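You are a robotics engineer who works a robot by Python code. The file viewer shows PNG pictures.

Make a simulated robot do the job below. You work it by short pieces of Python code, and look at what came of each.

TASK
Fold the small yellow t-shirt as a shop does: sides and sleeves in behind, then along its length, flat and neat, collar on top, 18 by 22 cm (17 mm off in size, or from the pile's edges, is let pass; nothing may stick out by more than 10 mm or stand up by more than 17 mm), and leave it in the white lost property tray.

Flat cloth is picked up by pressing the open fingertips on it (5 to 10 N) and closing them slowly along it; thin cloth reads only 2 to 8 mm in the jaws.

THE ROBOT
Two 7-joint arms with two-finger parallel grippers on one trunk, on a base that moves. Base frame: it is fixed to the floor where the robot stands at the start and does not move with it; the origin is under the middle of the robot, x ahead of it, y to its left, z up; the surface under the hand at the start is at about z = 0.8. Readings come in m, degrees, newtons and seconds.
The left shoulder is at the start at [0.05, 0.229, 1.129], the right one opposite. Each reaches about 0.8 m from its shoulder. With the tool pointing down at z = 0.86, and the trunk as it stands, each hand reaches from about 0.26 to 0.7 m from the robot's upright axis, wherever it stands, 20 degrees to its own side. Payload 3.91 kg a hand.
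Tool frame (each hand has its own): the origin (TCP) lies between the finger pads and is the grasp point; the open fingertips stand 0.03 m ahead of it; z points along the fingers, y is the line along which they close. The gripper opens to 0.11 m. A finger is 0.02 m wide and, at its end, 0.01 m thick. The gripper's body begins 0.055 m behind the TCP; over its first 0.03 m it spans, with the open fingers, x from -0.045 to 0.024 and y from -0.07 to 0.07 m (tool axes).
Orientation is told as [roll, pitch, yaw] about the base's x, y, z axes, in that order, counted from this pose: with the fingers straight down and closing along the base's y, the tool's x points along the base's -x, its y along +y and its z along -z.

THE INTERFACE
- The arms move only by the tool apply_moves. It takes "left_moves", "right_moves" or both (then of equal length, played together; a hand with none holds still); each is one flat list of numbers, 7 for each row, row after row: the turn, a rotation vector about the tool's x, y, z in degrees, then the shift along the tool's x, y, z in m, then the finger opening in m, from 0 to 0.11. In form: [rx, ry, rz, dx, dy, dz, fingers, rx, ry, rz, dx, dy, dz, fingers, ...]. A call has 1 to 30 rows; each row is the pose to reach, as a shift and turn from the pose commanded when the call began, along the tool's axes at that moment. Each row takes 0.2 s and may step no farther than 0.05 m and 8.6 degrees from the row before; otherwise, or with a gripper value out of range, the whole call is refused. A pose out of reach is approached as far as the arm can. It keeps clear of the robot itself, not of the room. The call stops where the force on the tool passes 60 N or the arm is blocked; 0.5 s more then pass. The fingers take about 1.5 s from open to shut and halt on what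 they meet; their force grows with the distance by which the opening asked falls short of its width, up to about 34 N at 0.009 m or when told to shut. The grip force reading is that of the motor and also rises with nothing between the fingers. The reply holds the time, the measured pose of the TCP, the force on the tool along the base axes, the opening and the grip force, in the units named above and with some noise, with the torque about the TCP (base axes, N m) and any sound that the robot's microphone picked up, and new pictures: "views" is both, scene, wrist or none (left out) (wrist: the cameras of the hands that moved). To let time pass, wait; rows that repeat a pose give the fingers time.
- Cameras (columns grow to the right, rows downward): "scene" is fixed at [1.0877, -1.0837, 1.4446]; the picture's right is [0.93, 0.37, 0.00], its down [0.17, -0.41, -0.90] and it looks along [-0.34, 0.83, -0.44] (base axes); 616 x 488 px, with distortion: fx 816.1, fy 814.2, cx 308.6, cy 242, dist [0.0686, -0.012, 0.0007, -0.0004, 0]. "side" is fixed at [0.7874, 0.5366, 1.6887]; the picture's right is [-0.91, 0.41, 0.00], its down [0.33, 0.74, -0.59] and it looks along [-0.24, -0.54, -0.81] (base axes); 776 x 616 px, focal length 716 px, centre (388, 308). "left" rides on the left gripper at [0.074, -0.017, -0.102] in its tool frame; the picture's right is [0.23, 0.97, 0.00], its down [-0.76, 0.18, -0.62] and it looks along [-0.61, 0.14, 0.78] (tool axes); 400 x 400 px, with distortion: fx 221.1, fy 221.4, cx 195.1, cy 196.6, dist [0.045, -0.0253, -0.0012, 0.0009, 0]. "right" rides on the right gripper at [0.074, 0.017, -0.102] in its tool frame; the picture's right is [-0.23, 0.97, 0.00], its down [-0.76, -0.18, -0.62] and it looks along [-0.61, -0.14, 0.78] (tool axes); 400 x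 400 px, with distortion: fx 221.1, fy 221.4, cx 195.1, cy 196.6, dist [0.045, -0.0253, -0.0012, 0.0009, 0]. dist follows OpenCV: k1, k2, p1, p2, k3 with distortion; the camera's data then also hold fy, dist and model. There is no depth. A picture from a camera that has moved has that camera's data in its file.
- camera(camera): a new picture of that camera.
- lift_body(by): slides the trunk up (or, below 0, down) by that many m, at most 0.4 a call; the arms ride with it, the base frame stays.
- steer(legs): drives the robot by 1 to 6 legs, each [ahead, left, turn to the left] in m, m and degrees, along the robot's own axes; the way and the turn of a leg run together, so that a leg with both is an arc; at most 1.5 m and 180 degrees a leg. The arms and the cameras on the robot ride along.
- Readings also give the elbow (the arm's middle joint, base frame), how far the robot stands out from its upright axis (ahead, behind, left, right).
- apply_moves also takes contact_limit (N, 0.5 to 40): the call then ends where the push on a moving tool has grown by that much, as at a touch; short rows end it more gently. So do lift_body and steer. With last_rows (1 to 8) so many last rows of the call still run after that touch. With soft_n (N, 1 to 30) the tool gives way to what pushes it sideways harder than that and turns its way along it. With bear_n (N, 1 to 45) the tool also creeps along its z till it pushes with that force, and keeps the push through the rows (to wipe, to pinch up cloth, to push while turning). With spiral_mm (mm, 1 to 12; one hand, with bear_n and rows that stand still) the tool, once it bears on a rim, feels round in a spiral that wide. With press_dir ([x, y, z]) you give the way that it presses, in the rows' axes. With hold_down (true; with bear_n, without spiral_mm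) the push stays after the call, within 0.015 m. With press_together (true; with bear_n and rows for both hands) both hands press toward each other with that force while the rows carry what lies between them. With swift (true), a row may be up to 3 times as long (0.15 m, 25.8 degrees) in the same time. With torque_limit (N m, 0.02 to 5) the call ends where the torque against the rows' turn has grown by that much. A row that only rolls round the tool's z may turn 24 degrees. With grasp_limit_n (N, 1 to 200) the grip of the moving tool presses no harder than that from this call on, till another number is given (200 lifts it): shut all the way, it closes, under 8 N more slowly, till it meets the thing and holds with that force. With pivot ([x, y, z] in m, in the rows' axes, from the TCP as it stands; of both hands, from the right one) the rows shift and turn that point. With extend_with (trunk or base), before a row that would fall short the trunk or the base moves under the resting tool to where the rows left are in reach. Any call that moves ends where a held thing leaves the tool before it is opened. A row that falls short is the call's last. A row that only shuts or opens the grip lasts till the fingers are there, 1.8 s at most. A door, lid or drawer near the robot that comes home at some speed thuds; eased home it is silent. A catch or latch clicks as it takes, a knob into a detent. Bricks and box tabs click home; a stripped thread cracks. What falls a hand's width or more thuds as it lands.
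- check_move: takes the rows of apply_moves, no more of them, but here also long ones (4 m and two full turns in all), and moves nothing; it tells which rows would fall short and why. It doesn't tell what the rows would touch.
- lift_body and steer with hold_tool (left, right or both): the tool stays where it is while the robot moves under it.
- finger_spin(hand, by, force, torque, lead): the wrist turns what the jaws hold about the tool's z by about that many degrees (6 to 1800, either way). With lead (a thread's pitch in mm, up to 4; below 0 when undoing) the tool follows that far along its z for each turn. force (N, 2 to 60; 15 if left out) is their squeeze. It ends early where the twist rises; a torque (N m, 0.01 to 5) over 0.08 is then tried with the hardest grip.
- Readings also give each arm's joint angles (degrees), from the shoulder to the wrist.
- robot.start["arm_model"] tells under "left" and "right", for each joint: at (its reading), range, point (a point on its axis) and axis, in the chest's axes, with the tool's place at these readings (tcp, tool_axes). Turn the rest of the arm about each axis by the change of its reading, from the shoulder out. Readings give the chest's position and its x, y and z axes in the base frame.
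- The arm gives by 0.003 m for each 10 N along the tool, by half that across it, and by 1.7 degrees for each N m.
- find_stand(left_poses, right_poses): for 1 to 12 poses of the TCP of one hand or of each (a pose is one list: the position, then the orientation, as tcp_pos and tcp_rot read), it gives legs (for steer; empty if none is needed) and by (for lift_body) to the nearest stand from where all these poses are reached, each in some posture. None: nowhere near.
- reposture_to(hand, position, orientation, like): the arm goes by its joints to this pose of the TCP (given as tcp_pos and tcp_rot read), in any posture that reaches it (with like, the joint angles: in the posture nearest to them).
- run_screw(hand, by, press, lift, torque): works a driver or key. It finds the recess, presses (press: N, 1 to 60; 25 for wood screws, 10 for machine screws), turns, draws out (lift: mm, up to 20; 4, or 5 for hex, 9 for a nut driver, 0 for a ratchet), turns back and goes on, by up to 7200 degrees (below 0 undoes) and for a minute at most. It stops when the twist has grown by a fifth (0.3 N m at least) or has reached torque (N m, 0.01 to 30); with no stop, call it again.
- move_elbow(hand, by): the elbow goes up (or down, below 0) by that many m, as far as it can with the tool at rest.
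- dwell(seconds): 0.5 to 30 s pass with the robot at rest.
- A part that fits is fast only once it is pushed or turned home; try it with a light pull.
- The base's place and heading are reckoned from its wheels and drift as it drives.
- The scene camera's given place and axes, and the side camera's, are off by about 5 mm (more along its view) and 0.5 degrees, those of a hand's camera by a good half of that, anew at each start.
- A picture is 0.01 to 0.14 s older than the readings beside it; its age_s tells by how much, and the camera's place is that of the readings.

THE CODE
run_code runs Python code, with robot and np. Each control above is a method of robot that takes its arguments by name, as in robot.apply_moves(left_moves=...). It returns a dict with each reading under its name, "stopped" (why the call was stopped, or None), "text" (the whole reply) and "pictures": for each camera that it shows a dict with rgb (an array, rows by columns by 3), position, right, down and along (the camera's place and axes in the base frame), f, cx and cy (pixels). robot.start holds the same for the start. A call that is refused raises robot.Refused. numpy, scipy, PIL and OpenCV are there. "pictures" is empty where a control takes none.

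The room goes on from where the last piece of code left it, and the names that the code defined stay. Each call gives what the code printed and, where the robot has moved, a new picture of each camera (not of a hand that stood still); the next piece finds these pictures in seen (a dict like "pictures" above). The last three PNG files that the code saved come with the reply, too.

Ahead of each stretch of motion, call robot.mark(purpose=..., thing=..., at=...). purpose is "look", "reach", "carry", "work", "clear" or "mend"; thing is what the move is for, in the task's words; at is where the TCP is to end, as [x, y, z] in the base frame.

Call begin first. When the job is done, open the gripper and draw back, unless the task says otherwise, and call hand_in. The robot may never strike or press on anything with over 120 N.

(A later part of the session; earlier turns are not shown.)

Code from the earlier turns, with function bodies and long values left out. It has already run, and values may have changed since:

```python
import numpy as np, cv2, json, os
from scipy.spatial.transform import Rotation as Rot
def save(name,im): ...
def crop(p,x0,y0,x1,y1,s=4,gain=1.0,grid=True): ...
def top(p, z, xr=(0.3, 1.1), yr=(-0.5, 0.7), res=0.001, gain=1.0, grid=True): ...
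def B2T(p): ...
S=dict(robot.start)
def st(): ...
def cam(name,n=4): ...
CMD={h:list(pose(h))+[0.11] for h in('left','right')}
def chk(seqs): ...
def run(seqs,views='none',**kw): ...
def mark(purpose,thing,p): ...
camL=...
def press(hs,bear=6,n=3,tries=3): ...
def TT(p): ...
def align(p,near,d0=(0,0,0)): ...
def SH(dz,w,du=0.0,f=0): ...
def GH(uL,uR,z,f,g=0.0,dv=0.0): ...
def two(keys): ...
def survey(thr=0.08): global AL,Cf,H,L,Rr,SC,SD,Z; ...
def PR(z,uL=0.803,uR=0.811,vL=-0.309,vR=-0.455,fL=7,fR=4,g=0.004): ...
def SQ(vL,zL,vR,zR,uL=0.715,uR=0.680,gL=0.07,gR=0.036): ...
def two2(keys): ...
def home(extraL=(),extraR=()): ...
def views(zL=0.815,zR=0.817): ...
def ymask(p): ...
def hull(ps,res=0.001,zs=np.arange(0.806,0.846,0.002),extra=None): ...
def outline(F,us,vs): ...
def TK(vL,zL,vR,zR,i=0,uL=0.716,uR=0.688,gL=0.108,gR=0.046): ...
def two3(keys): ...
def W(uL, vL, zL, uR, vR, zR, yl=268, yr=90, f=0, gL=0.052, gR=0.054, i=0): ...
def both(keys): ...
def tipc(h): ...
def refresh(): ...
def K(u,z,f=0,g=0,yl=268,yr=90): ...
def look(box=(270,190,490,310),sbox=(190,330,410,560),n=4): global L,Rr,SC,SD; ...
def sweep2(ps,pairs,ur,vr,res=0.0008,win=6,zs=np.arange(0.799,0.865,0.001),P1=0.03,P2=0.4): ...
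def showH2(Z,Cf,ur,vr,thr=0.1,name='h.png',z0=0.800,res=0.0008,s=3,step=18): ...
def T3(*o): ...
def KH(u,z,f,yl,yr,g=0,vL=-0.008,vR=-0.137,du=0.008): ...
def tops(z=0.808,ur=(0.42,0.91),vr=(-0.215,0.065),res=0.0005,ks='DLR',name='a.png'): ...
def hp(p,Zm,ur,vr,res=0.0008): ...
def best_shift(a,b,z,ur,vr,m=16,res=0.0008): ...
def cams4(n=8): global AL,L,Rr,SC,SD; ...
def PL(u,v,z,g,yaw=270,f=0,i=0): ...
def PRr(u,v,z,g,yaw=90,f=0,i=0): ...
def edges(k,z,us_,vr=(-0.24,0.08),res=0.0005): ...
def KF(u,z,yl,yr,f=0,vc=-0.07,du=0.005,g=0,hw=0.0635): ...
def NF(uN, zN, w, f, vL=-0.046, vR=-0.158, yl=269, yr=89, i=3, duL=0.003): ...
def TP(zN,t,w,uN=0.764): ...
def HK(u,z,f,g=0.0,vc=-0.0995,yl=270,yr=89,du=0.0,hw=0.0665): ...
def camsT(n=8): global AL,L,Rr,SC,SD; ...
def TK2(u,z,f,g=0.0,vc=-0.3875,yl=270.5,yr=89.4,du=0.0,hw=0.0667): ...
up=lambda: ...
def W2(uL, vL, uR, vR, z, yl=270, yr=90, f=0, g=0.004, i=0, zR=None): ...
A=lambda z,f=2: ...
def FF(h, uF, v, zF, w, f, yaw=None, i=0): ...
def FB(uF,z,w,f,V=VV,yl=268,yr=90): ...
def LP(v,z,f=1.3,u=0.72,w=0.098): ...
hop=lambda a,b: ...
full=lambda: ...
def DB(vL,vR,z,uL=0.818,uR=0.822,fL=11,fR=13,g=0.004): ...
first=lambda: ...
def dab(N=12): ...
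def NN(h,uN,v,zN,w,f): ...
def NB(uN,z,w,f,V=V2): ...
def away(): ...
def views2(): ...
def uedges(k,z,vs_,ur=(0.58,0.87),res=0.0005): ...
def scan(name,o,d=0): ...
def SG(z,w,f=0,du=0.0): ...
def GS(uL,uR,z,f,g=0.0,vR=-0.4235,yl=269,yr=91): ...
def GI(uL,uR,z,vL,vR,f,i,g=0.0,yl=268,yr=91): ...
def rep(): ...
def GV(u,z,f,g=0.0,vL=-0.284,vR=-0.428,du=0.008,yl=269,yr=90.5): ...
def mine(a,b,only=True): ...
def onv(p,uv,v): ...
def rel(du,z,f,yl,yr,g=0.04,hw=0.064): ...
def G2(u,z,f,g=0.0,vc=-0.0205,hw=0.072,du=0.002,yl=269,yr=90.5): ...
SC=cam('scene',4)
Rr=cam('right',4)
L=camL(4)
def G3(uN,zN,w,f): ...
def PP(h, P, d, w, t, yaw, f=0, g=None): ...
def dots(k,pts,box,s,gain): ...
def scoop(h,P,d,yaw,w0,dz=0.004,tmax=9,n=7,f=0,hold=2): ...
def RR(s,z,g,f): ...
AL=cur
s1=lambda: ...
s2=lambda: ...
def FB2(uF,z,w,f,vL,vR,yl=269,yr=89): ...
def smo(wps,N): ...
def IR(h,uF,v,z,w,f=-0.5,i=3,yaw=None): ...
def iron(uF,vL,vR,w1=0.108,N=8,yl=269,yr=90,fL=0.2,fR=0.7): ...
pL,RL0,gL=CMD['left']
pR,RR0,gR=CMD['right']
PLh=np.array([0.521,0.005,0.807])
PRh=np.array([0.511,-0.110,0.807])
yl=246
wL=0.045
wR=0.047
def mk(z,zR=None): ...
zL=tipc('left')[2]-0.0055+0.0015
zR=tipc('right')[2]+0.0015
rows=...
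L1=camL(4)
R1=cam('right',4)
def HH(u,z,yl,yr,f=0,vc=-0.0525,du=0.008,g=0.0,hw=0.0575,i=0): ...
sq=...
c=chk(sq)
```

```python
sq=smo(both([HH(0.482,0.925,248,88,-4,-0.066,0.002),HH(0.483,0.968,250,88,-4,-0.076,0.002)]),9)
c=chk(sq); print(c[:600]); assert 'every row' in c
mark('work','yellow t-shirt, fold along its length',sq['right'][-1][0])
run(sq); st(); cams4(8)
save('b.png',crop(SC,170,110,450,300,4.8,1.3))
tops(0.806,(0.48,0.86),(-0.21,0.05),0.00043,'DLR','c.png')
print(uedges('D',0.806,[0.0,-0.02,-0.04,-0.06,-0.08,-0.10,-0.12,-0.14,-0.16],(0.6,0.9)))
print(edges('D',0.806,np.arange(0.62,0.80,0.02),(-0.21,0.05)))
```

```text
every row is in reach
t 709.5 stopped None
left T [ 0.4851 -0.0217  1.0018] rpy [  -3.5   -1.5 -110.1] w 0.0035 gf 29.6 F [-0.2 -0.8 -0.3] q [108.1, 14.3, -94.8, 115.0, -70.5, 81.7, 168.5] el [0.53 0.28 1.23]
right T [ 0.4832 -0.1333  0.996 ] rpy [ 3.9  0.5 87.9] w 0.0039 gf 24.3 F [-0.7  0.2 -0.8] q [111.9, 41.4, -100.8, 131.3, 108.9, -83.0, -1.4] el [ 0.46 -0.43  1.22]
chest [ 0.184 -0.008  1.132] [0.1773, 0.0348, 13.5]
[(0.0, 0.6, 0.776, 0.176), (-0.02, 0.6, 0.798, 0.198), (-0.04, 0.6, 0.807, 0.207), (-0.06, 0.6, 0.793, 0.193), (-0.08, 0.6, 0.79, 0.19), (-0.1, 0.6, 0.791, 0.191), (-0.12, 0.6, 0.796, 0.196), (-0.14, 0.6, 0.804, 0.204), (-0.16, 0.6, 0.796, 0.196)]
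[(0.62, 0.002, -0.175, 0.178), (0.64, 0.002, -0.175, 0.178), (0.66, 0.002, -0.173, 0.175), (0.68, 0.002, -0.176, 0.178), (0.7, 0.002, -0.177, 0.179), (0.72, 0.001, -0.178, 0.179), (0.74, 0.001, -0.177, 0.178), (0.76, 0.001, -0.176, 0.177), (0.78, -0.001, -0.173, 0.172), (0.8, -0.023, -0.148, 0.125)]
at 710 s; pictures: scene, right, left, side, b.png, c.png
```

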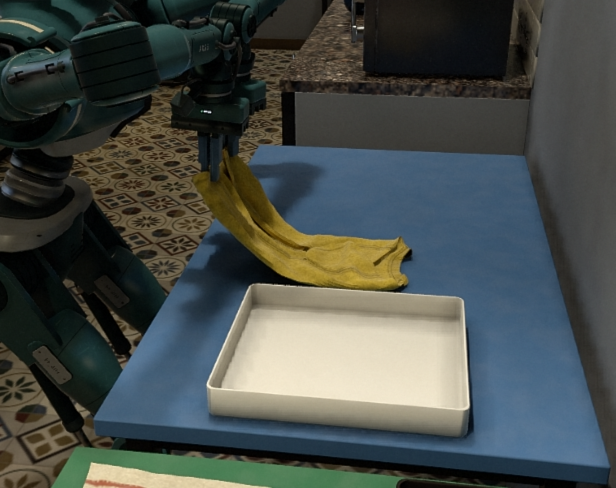

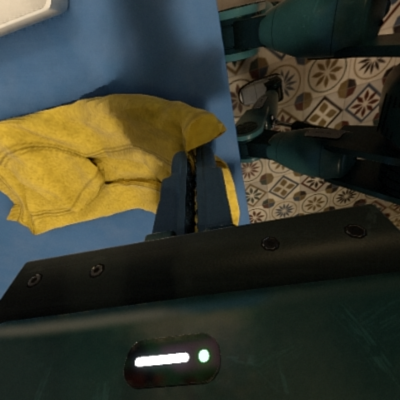

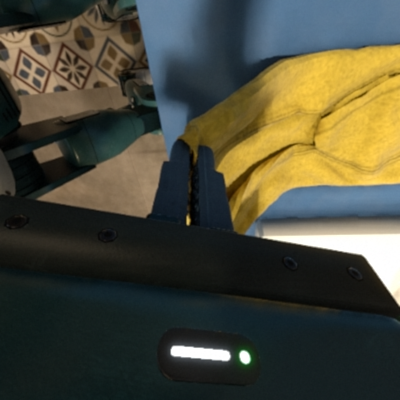

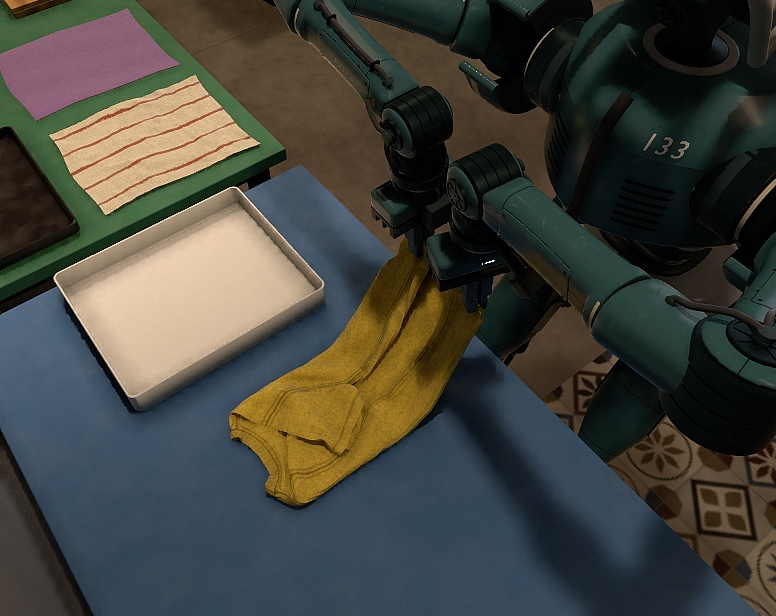

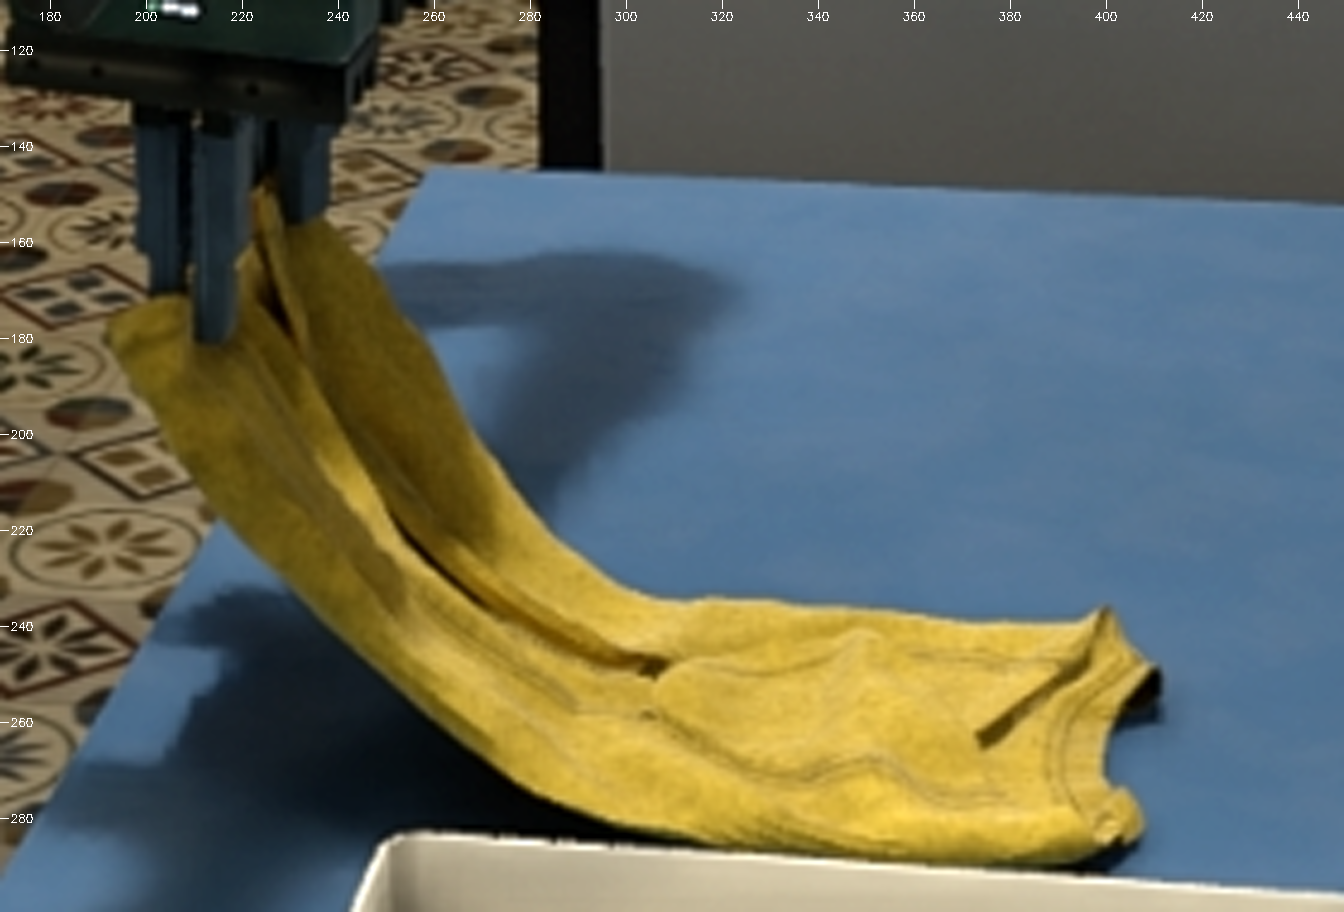

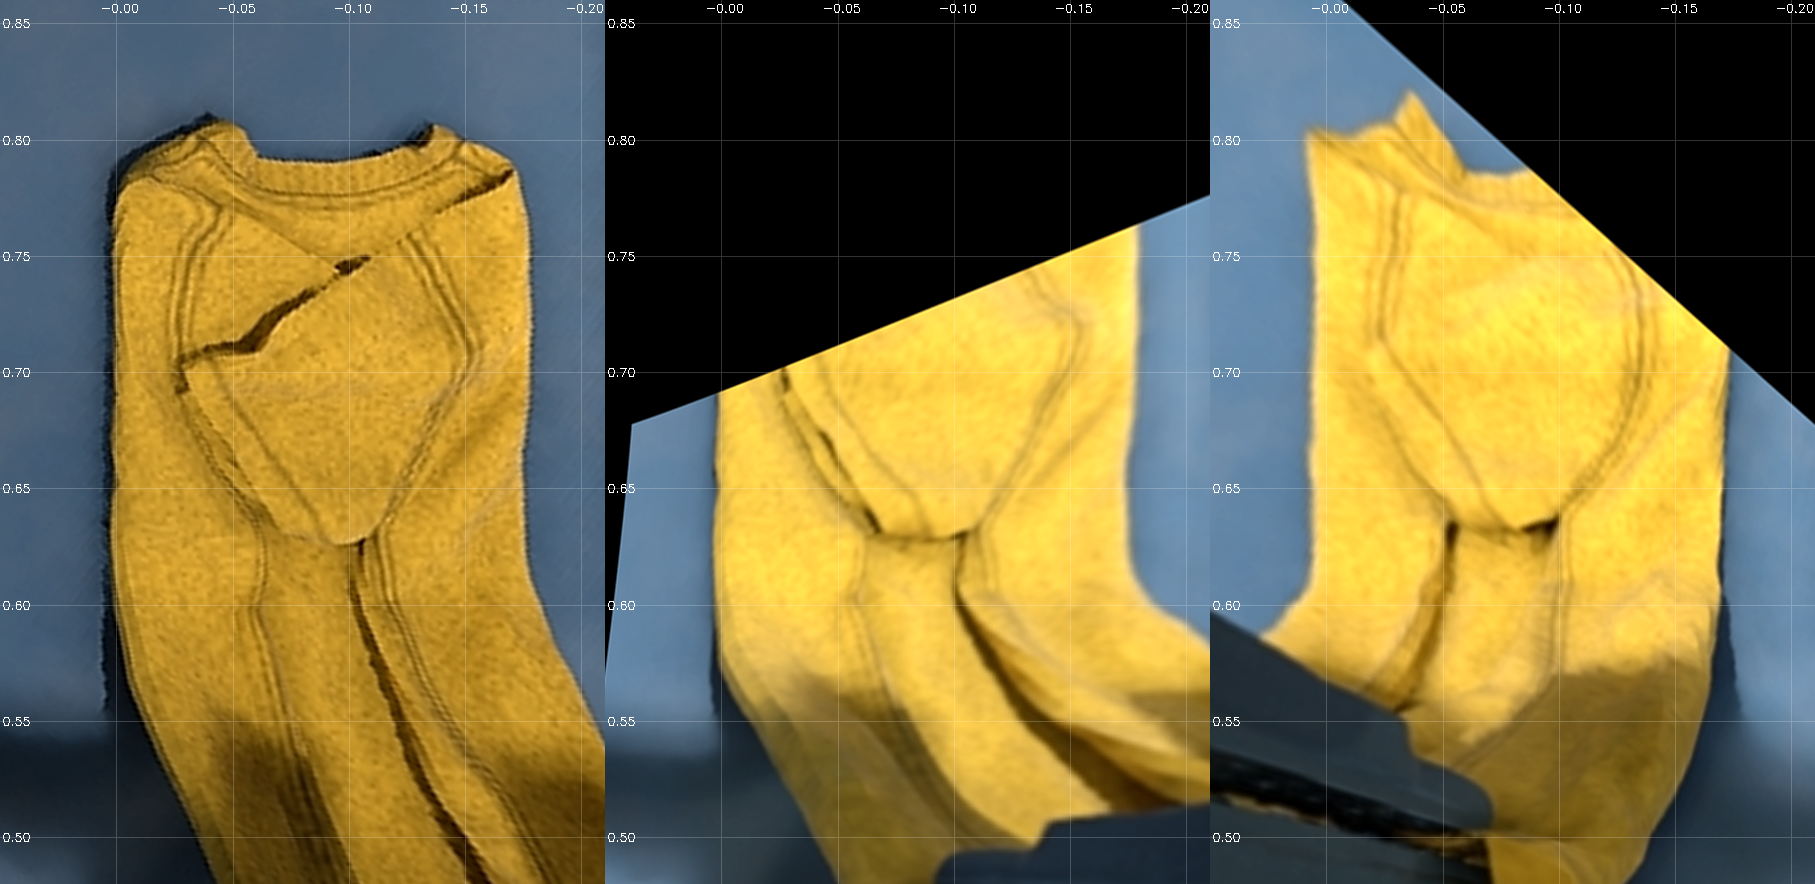

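```python
import inspect
st(); cams4(6)
tops(0.808,(0.46,0.86),(-0.22,0.04),0.00048,'DLR')
save('b.png',crop(SC,180,110,450,320,4.4,1.3))
save('c.png',np.hstack([crop(L,0,0,400,300,2.3,1.15),crop(Rr,0,0,400,300,2.3,1.35)]))
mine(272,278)
```

```text
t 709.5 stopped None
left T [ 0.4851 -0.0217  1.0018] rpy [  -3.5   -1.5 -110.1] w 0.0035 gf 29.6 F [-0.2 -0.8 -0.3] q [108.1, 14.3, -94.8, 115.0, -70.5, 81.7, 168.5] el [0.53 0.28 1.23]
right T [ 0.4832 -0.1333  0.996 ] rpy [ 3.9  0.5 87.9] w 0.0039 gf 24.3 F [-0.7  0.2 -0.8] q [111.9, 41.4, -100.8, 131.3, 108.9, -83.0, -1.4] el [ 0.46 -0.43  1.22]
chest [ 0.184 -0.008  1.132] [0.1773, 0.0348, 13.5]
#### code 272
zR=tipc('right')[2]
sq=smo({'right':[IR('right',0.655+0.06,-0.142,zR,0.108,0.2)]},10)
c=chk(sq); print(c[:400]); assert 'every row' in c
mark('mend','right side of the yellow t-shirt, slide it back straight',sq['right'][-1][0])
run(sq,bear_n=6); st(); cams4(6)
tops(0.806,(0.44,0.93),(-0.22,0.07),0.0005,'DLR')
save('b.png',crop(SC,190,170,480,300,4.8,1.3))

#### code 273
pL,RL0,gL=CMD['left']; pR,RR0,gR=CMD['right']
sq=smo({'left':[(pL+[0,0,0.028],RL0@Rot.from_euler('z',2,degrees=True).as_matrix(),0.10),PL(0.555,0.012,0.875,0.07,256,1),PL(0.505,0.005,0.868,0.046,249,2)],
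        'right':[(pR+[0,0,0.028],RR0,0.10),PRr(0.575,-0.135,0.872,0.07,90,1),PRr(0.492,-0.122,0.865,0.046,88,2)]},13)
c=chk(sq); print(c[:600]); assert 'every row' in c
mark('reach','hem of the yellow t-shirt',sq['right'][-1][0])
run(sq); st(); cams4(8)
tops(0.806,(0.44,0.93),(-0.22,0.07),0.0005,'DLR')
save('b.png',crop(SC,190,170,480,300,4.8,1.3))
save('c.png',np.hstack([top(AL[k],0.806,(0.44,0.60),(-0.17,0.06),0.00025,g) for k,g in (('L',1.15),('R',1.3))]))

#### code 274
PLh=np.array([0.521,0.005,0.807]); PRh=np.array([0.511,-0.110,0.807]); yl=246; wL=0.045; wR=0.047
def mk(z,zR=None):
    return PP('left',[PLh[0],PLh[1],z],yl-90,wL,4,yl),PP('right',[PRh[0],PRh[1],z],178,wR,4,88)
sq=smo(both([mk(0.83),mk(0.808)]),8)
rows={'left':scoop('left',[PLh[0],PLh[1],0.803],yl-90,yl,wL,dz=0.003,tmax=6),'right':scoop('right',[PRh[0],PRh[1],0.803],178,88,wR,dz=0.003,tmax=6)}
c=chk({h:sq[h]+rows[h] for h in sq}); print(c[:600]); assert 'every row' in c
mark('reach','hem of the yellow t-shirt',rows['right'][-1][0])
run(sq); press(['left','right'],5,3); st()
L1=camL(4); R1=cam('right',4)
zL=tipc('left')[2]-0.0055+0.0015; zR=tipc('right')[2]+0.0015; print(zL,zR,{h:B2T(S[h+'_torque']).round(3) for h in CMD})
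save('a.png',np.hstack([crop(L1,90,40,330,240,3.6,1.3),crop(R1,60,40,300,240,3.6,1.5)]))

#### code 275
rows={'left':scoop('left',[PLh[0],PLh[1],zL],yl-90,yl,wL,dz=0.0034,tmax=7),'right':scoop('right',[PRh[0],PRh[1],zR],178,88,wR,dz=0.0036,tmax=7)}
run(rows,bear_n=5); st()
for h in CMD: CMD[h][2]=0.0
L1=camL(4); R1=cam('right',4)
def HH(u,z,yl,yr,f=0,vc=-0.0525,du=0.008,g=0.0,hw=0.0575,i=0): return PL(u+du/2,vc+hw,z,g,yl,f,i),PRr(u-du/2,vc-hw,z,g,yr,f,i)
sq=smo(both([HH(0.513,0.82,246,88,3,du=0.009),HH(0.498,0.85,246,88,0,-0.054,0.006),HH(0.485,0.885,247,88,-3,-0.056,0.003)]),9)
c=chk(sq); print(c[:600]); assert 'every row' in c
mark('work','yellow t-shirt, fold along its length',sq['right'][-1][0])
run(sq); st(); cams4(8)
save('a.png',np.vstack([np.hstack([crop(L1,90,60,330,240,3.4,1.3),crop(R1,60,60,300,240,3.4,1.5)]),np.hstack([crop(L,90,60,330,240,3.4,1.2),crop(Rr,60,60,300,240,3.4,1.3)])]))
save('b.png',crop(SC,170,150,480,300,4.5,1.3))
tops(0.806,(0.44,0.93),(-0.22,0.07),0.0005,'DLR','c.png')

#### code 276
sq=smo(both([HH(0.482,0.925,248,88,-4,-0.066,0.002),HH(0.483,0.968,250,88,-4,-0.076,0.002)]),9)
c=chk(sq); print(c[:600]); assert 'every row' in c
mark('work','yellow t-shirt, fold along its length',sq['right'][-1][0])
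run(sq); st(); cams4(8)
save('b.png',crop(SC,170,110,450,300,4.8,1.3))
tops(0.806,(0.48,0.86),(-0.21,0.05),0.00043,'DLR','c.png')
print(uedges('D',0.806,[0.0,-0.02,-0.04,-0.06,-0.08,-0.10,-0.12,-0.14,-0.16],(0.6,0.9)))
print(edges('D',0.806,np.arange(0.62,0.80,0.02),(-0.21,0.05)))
at 710 s; pictures: a.png, b.png, c.png
```

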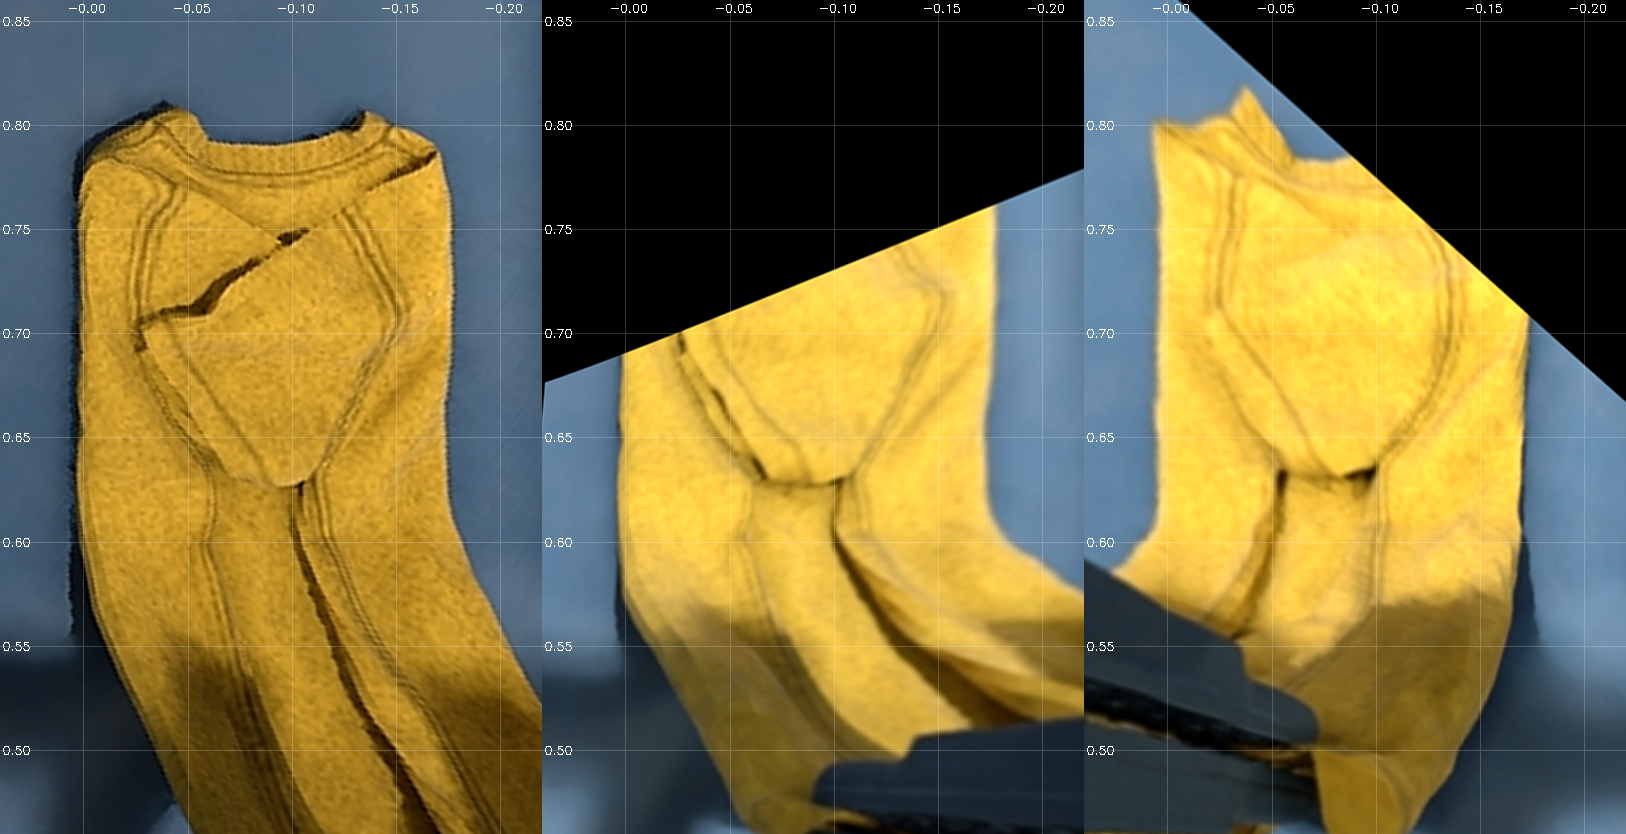

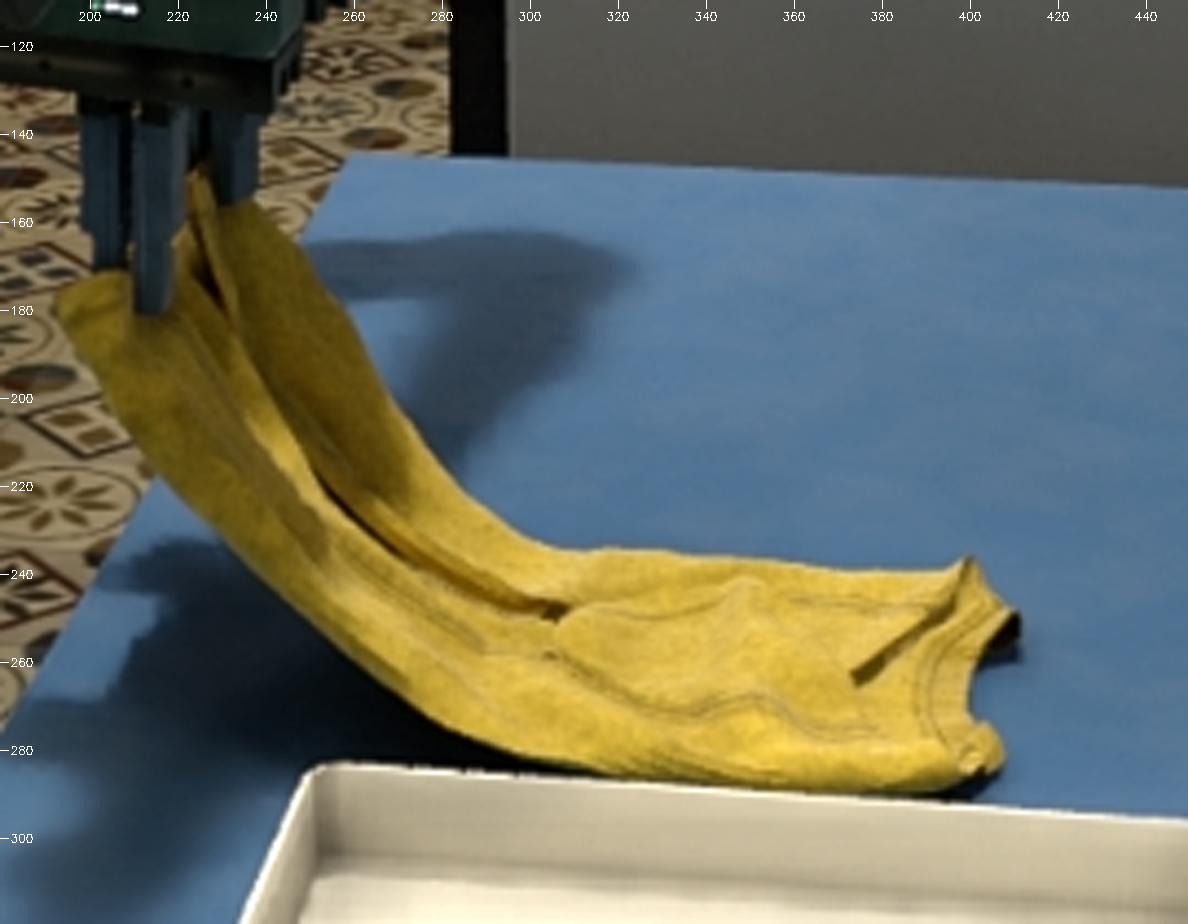

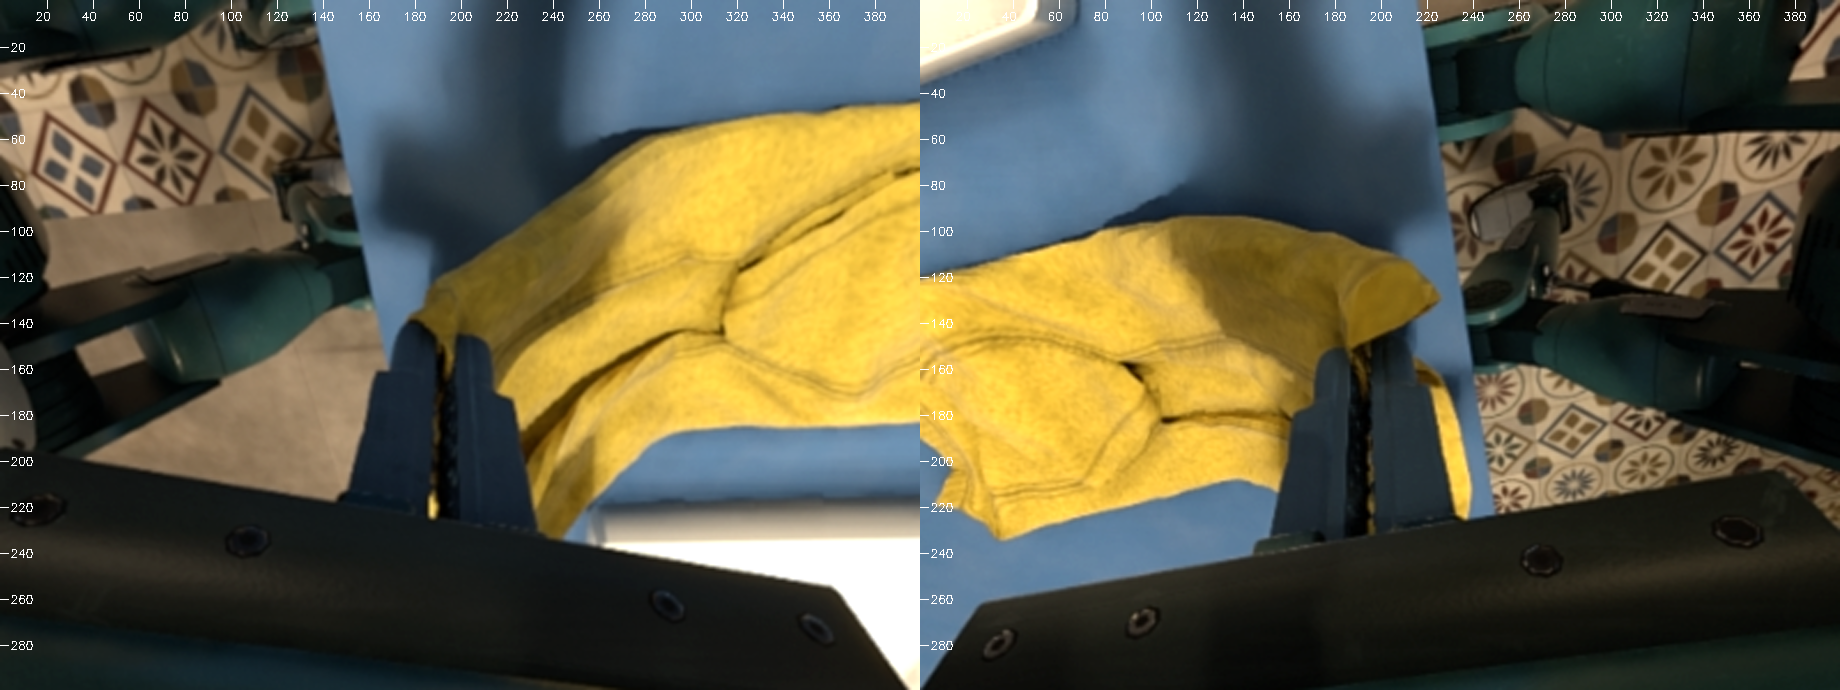

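```python
ks=[HH(0.55,0.965,260,88,-4,-0.082,0.0),HH(0.62,0.945,270,88,-5,-0.084,-0.002,hw=0.0585),HH(0.668,0.907,278,88,-7,-0.085,-0.004,hw=0.059),HH(0.695,0.868,282,88,-10,-0.085,-0.006,hw=0.059)]
sq=smo(both(ks),16)
c=chk(sq); print(c[:800])
for f in (-10,-15,-20,-25,-30):
    print(f,chk(both([HH(0.715,0.83,284,88,f,-0.085,-0.006,hw=0.059)]))[:260])
```

```text
every row is in reach
-10 every row is in reach
-15 every row is in reach
-20 every row is in reach
-25 left hand would fall short: row 1 (row 1: the arm is stretched; short by 0.018 m and 2.0 degrees; no clear posture reaches the last pose from here; it does with the base 0.1 m ahead and 0.0 to the left; it does with the tool turned by [13.0, -27.0, -3.0] degre
-30 left hand would fall short: row 1 (row 1: the arm is stretched; short by 0.032 m and 5.0 degrees; no clear posture reaches the last pose from here; it does with the base 0.1 m ahead and 0.0 to the left; it does with the tool turned by [-7.0, -28.0, 8.0] degree
at 710 s; pictures: scene, side
```

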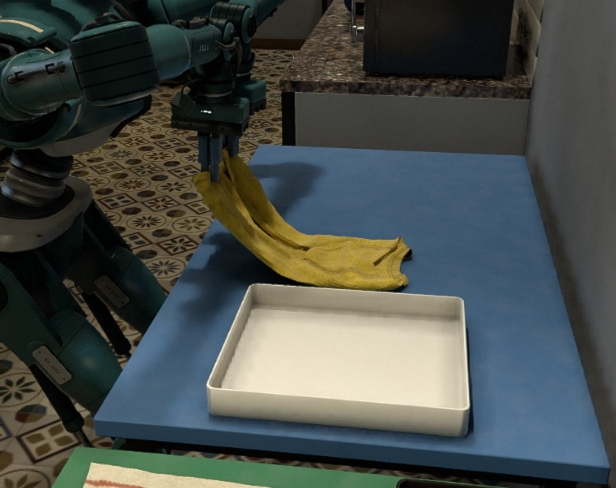

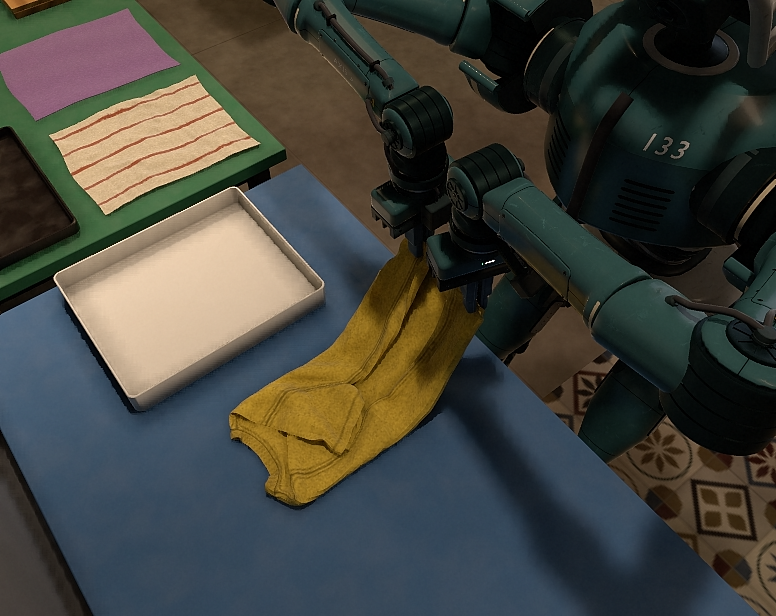

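```python
ks=[HH(0.55,0.965,260,88,-4,-0.082,0.0),HH(0.62,0.945,270,88,-7,-0.084,-0.002,hw=0.058),HH(0.668,0.907,278,88,-11,-0.085,-0.004,hw=0.058),HH(0.695,0.868,282,88,-15,-0.085,-0.006,hw=0.058)]
sq=smo(both(ks),16)
c=chk(sq); print(c[:800]); assert 'every row' in c
mark('work','yellow t-shirt, fold along its length',sq['right'][-1][0])
run(sq); st(); cams4(6)
tops(0.808,(0.52,0.86),(-0.21,0.04),0.00045,'DLR')
save('b.png',crop(SC,240,150,450,310,5.5,1.3))
save('c.png',np.hstack([crop(L,20,20,400,280,2.4,1.15),crop(Rr,0,20,380,280,2.4,1.35)]))
```

```text
every row is in reach
t 713.3 stopped None
left T [ 0.6994 -0.0315  0.9012] rpy [-14.3   3.  -78.9] w 0.0035 gf 30.7 F [-0.2 -0.9 -0.2] q [91.1, -2.8, -103.9, 48.5, -68.6, 89.8, 151.1] el [0.54 0.18 1.13]
right T [ 0.7051 -0.143   0.8957] rpy [14.5  0.9 88.2] w 0.0039 gf 24.1 F [-1.1 -0.  -0.6] q [92.7, 21.2, -105.3, 67.0, 107.9, -88.7, -44.9] el [ 0.53 -0.33  1.14]
chest [ 0.184 -0.009  1.131] [0.1773, 0.0348, 13.5]
at 713 s; pictures: scene, right, left, side, a.png, b.png, c.png
```

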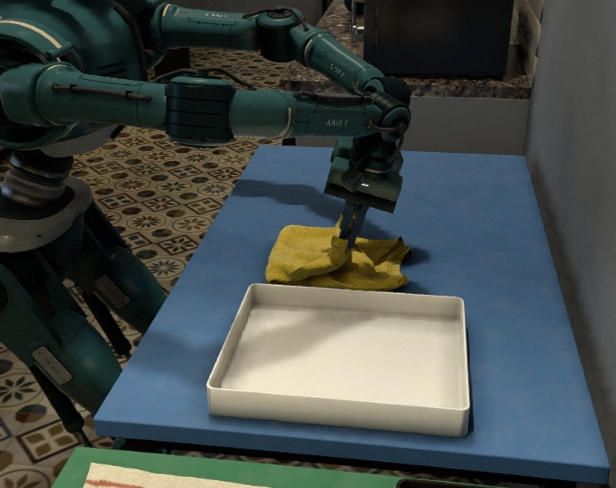

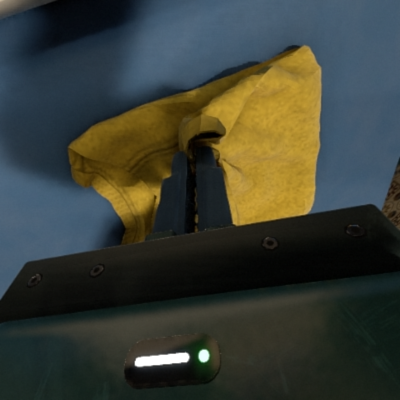

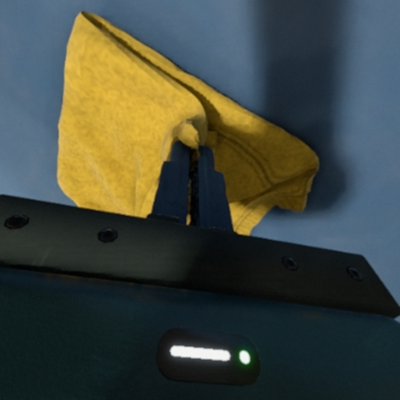

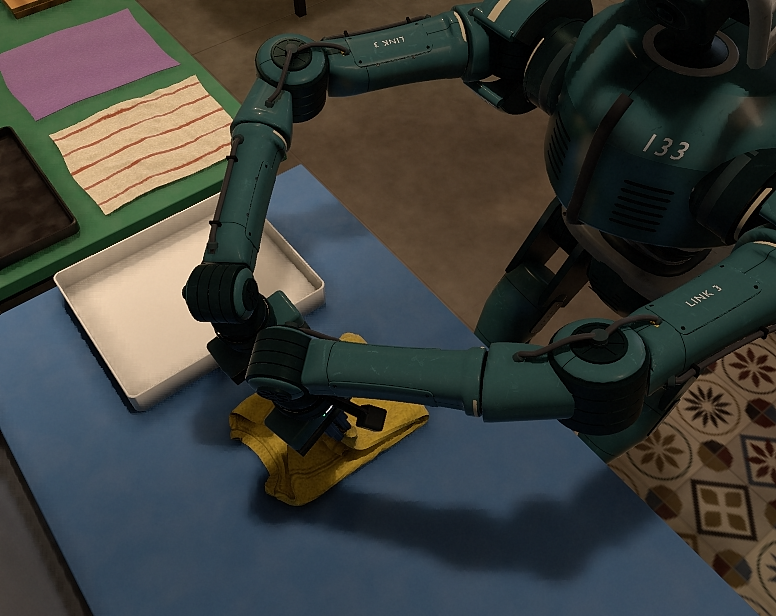

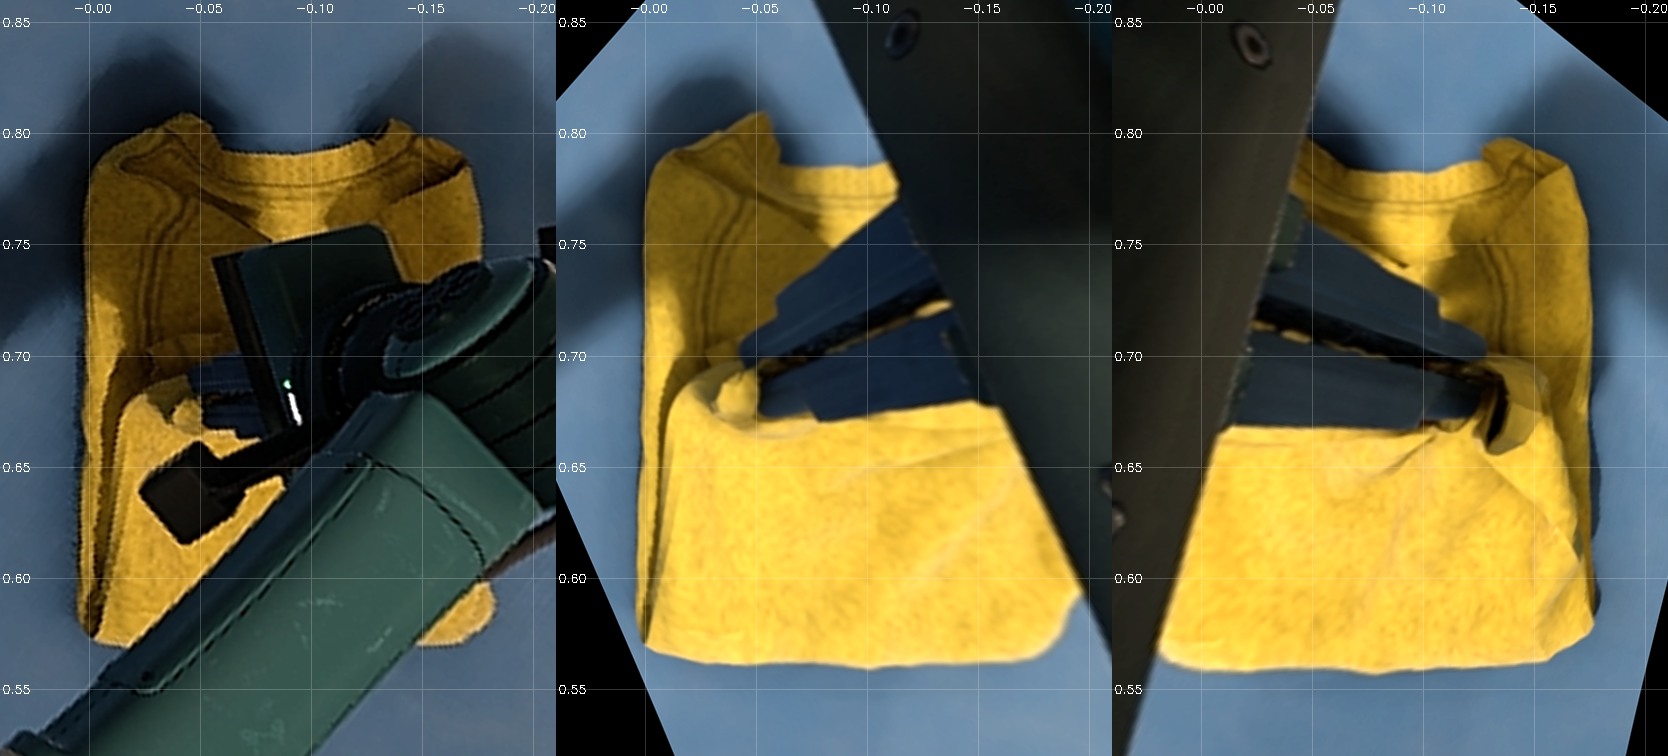

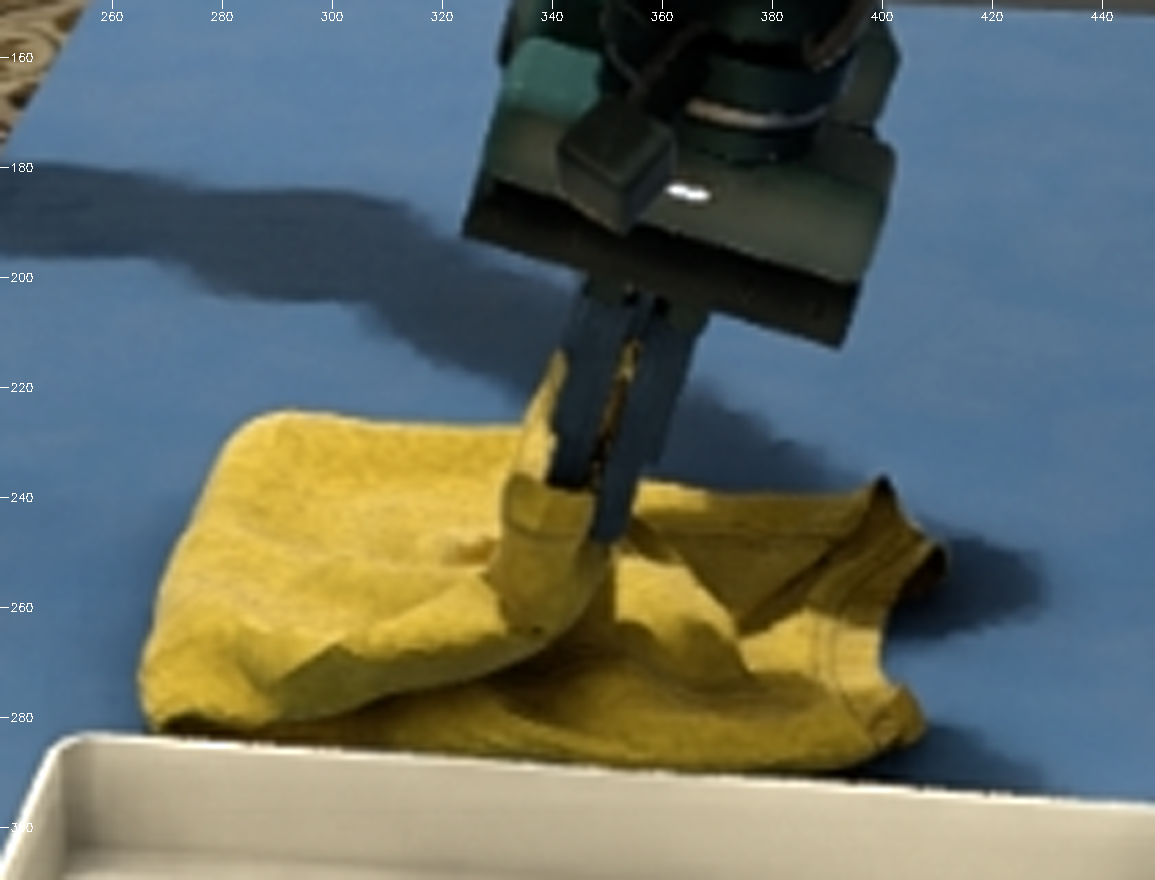

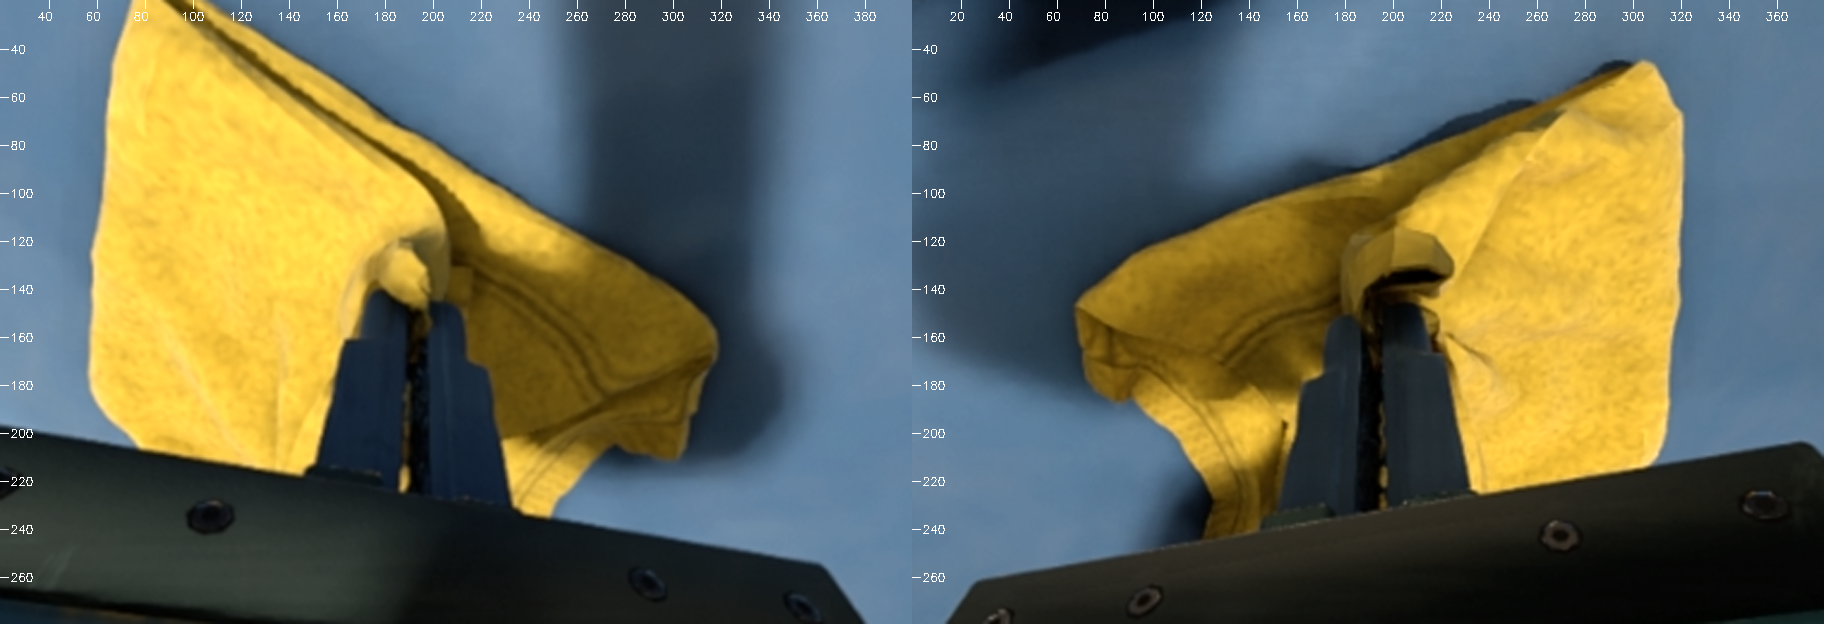

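```python
ks=[HH(0.710,0.846,283,88,-18,-0.086,-0.006,hw=0.058),HH(0.719,0.831,283,88,-18,-0.086,-0.006,hw=0.058)]
sq=smo(both(ks),7)
c=chk(sq); print(c[:800]); assert 'every row' in c
mark('work','yellow t-shirt, fold along its length',sq['right'][-1][0])
run(sq); st(); cams4(6)
tops(0.815,(0.54,0.84),(-0.20,0.03),0.00042,'DLR')
save('b.png',crop(SC,255,190,425,300,7,1.3))
save('c.png',np.hstack([crop(L,80,50,320,250,3.6,1.15),crop(Rr,70,50,310,250,3.6,1.35)]))
print(tipc('left').round(4),tipc('right').round(4))
```

```text
every row is in reach
t 715.2 stopped None
left T [ 0.7249 -0.0325  0.8641] rpy [-17.2   3.9 -77.9] w 0.0035 gf 30.4 F [-0.4 -0.7 -0.2] q [83.6, -16.0, -105.5, 17.7, -69.1, 94.8, 136.1] el [0.53 0.12 1.09]
right T [ 0.7311 -0.1439  0.8586] rpy [17.6  0.9 88.2] w 0.0039 gf 23.7 F [-1.1  0.2 -0.4] q [86.9, 13.8, -105.0, 49.7, 107.8, -90.8, -54.2] el [ 0.54 -0.29  1.11]
chest [ 0.184 -0.009  1.131] [0.1773, 0.0348, 13.5]
[ 0.7158 -0.0325  0.8355] [ 0.722  -0.1441  0.83  ]
at 715 s; pictures: scene, right, left, side, a.png, b.png, c.png
```

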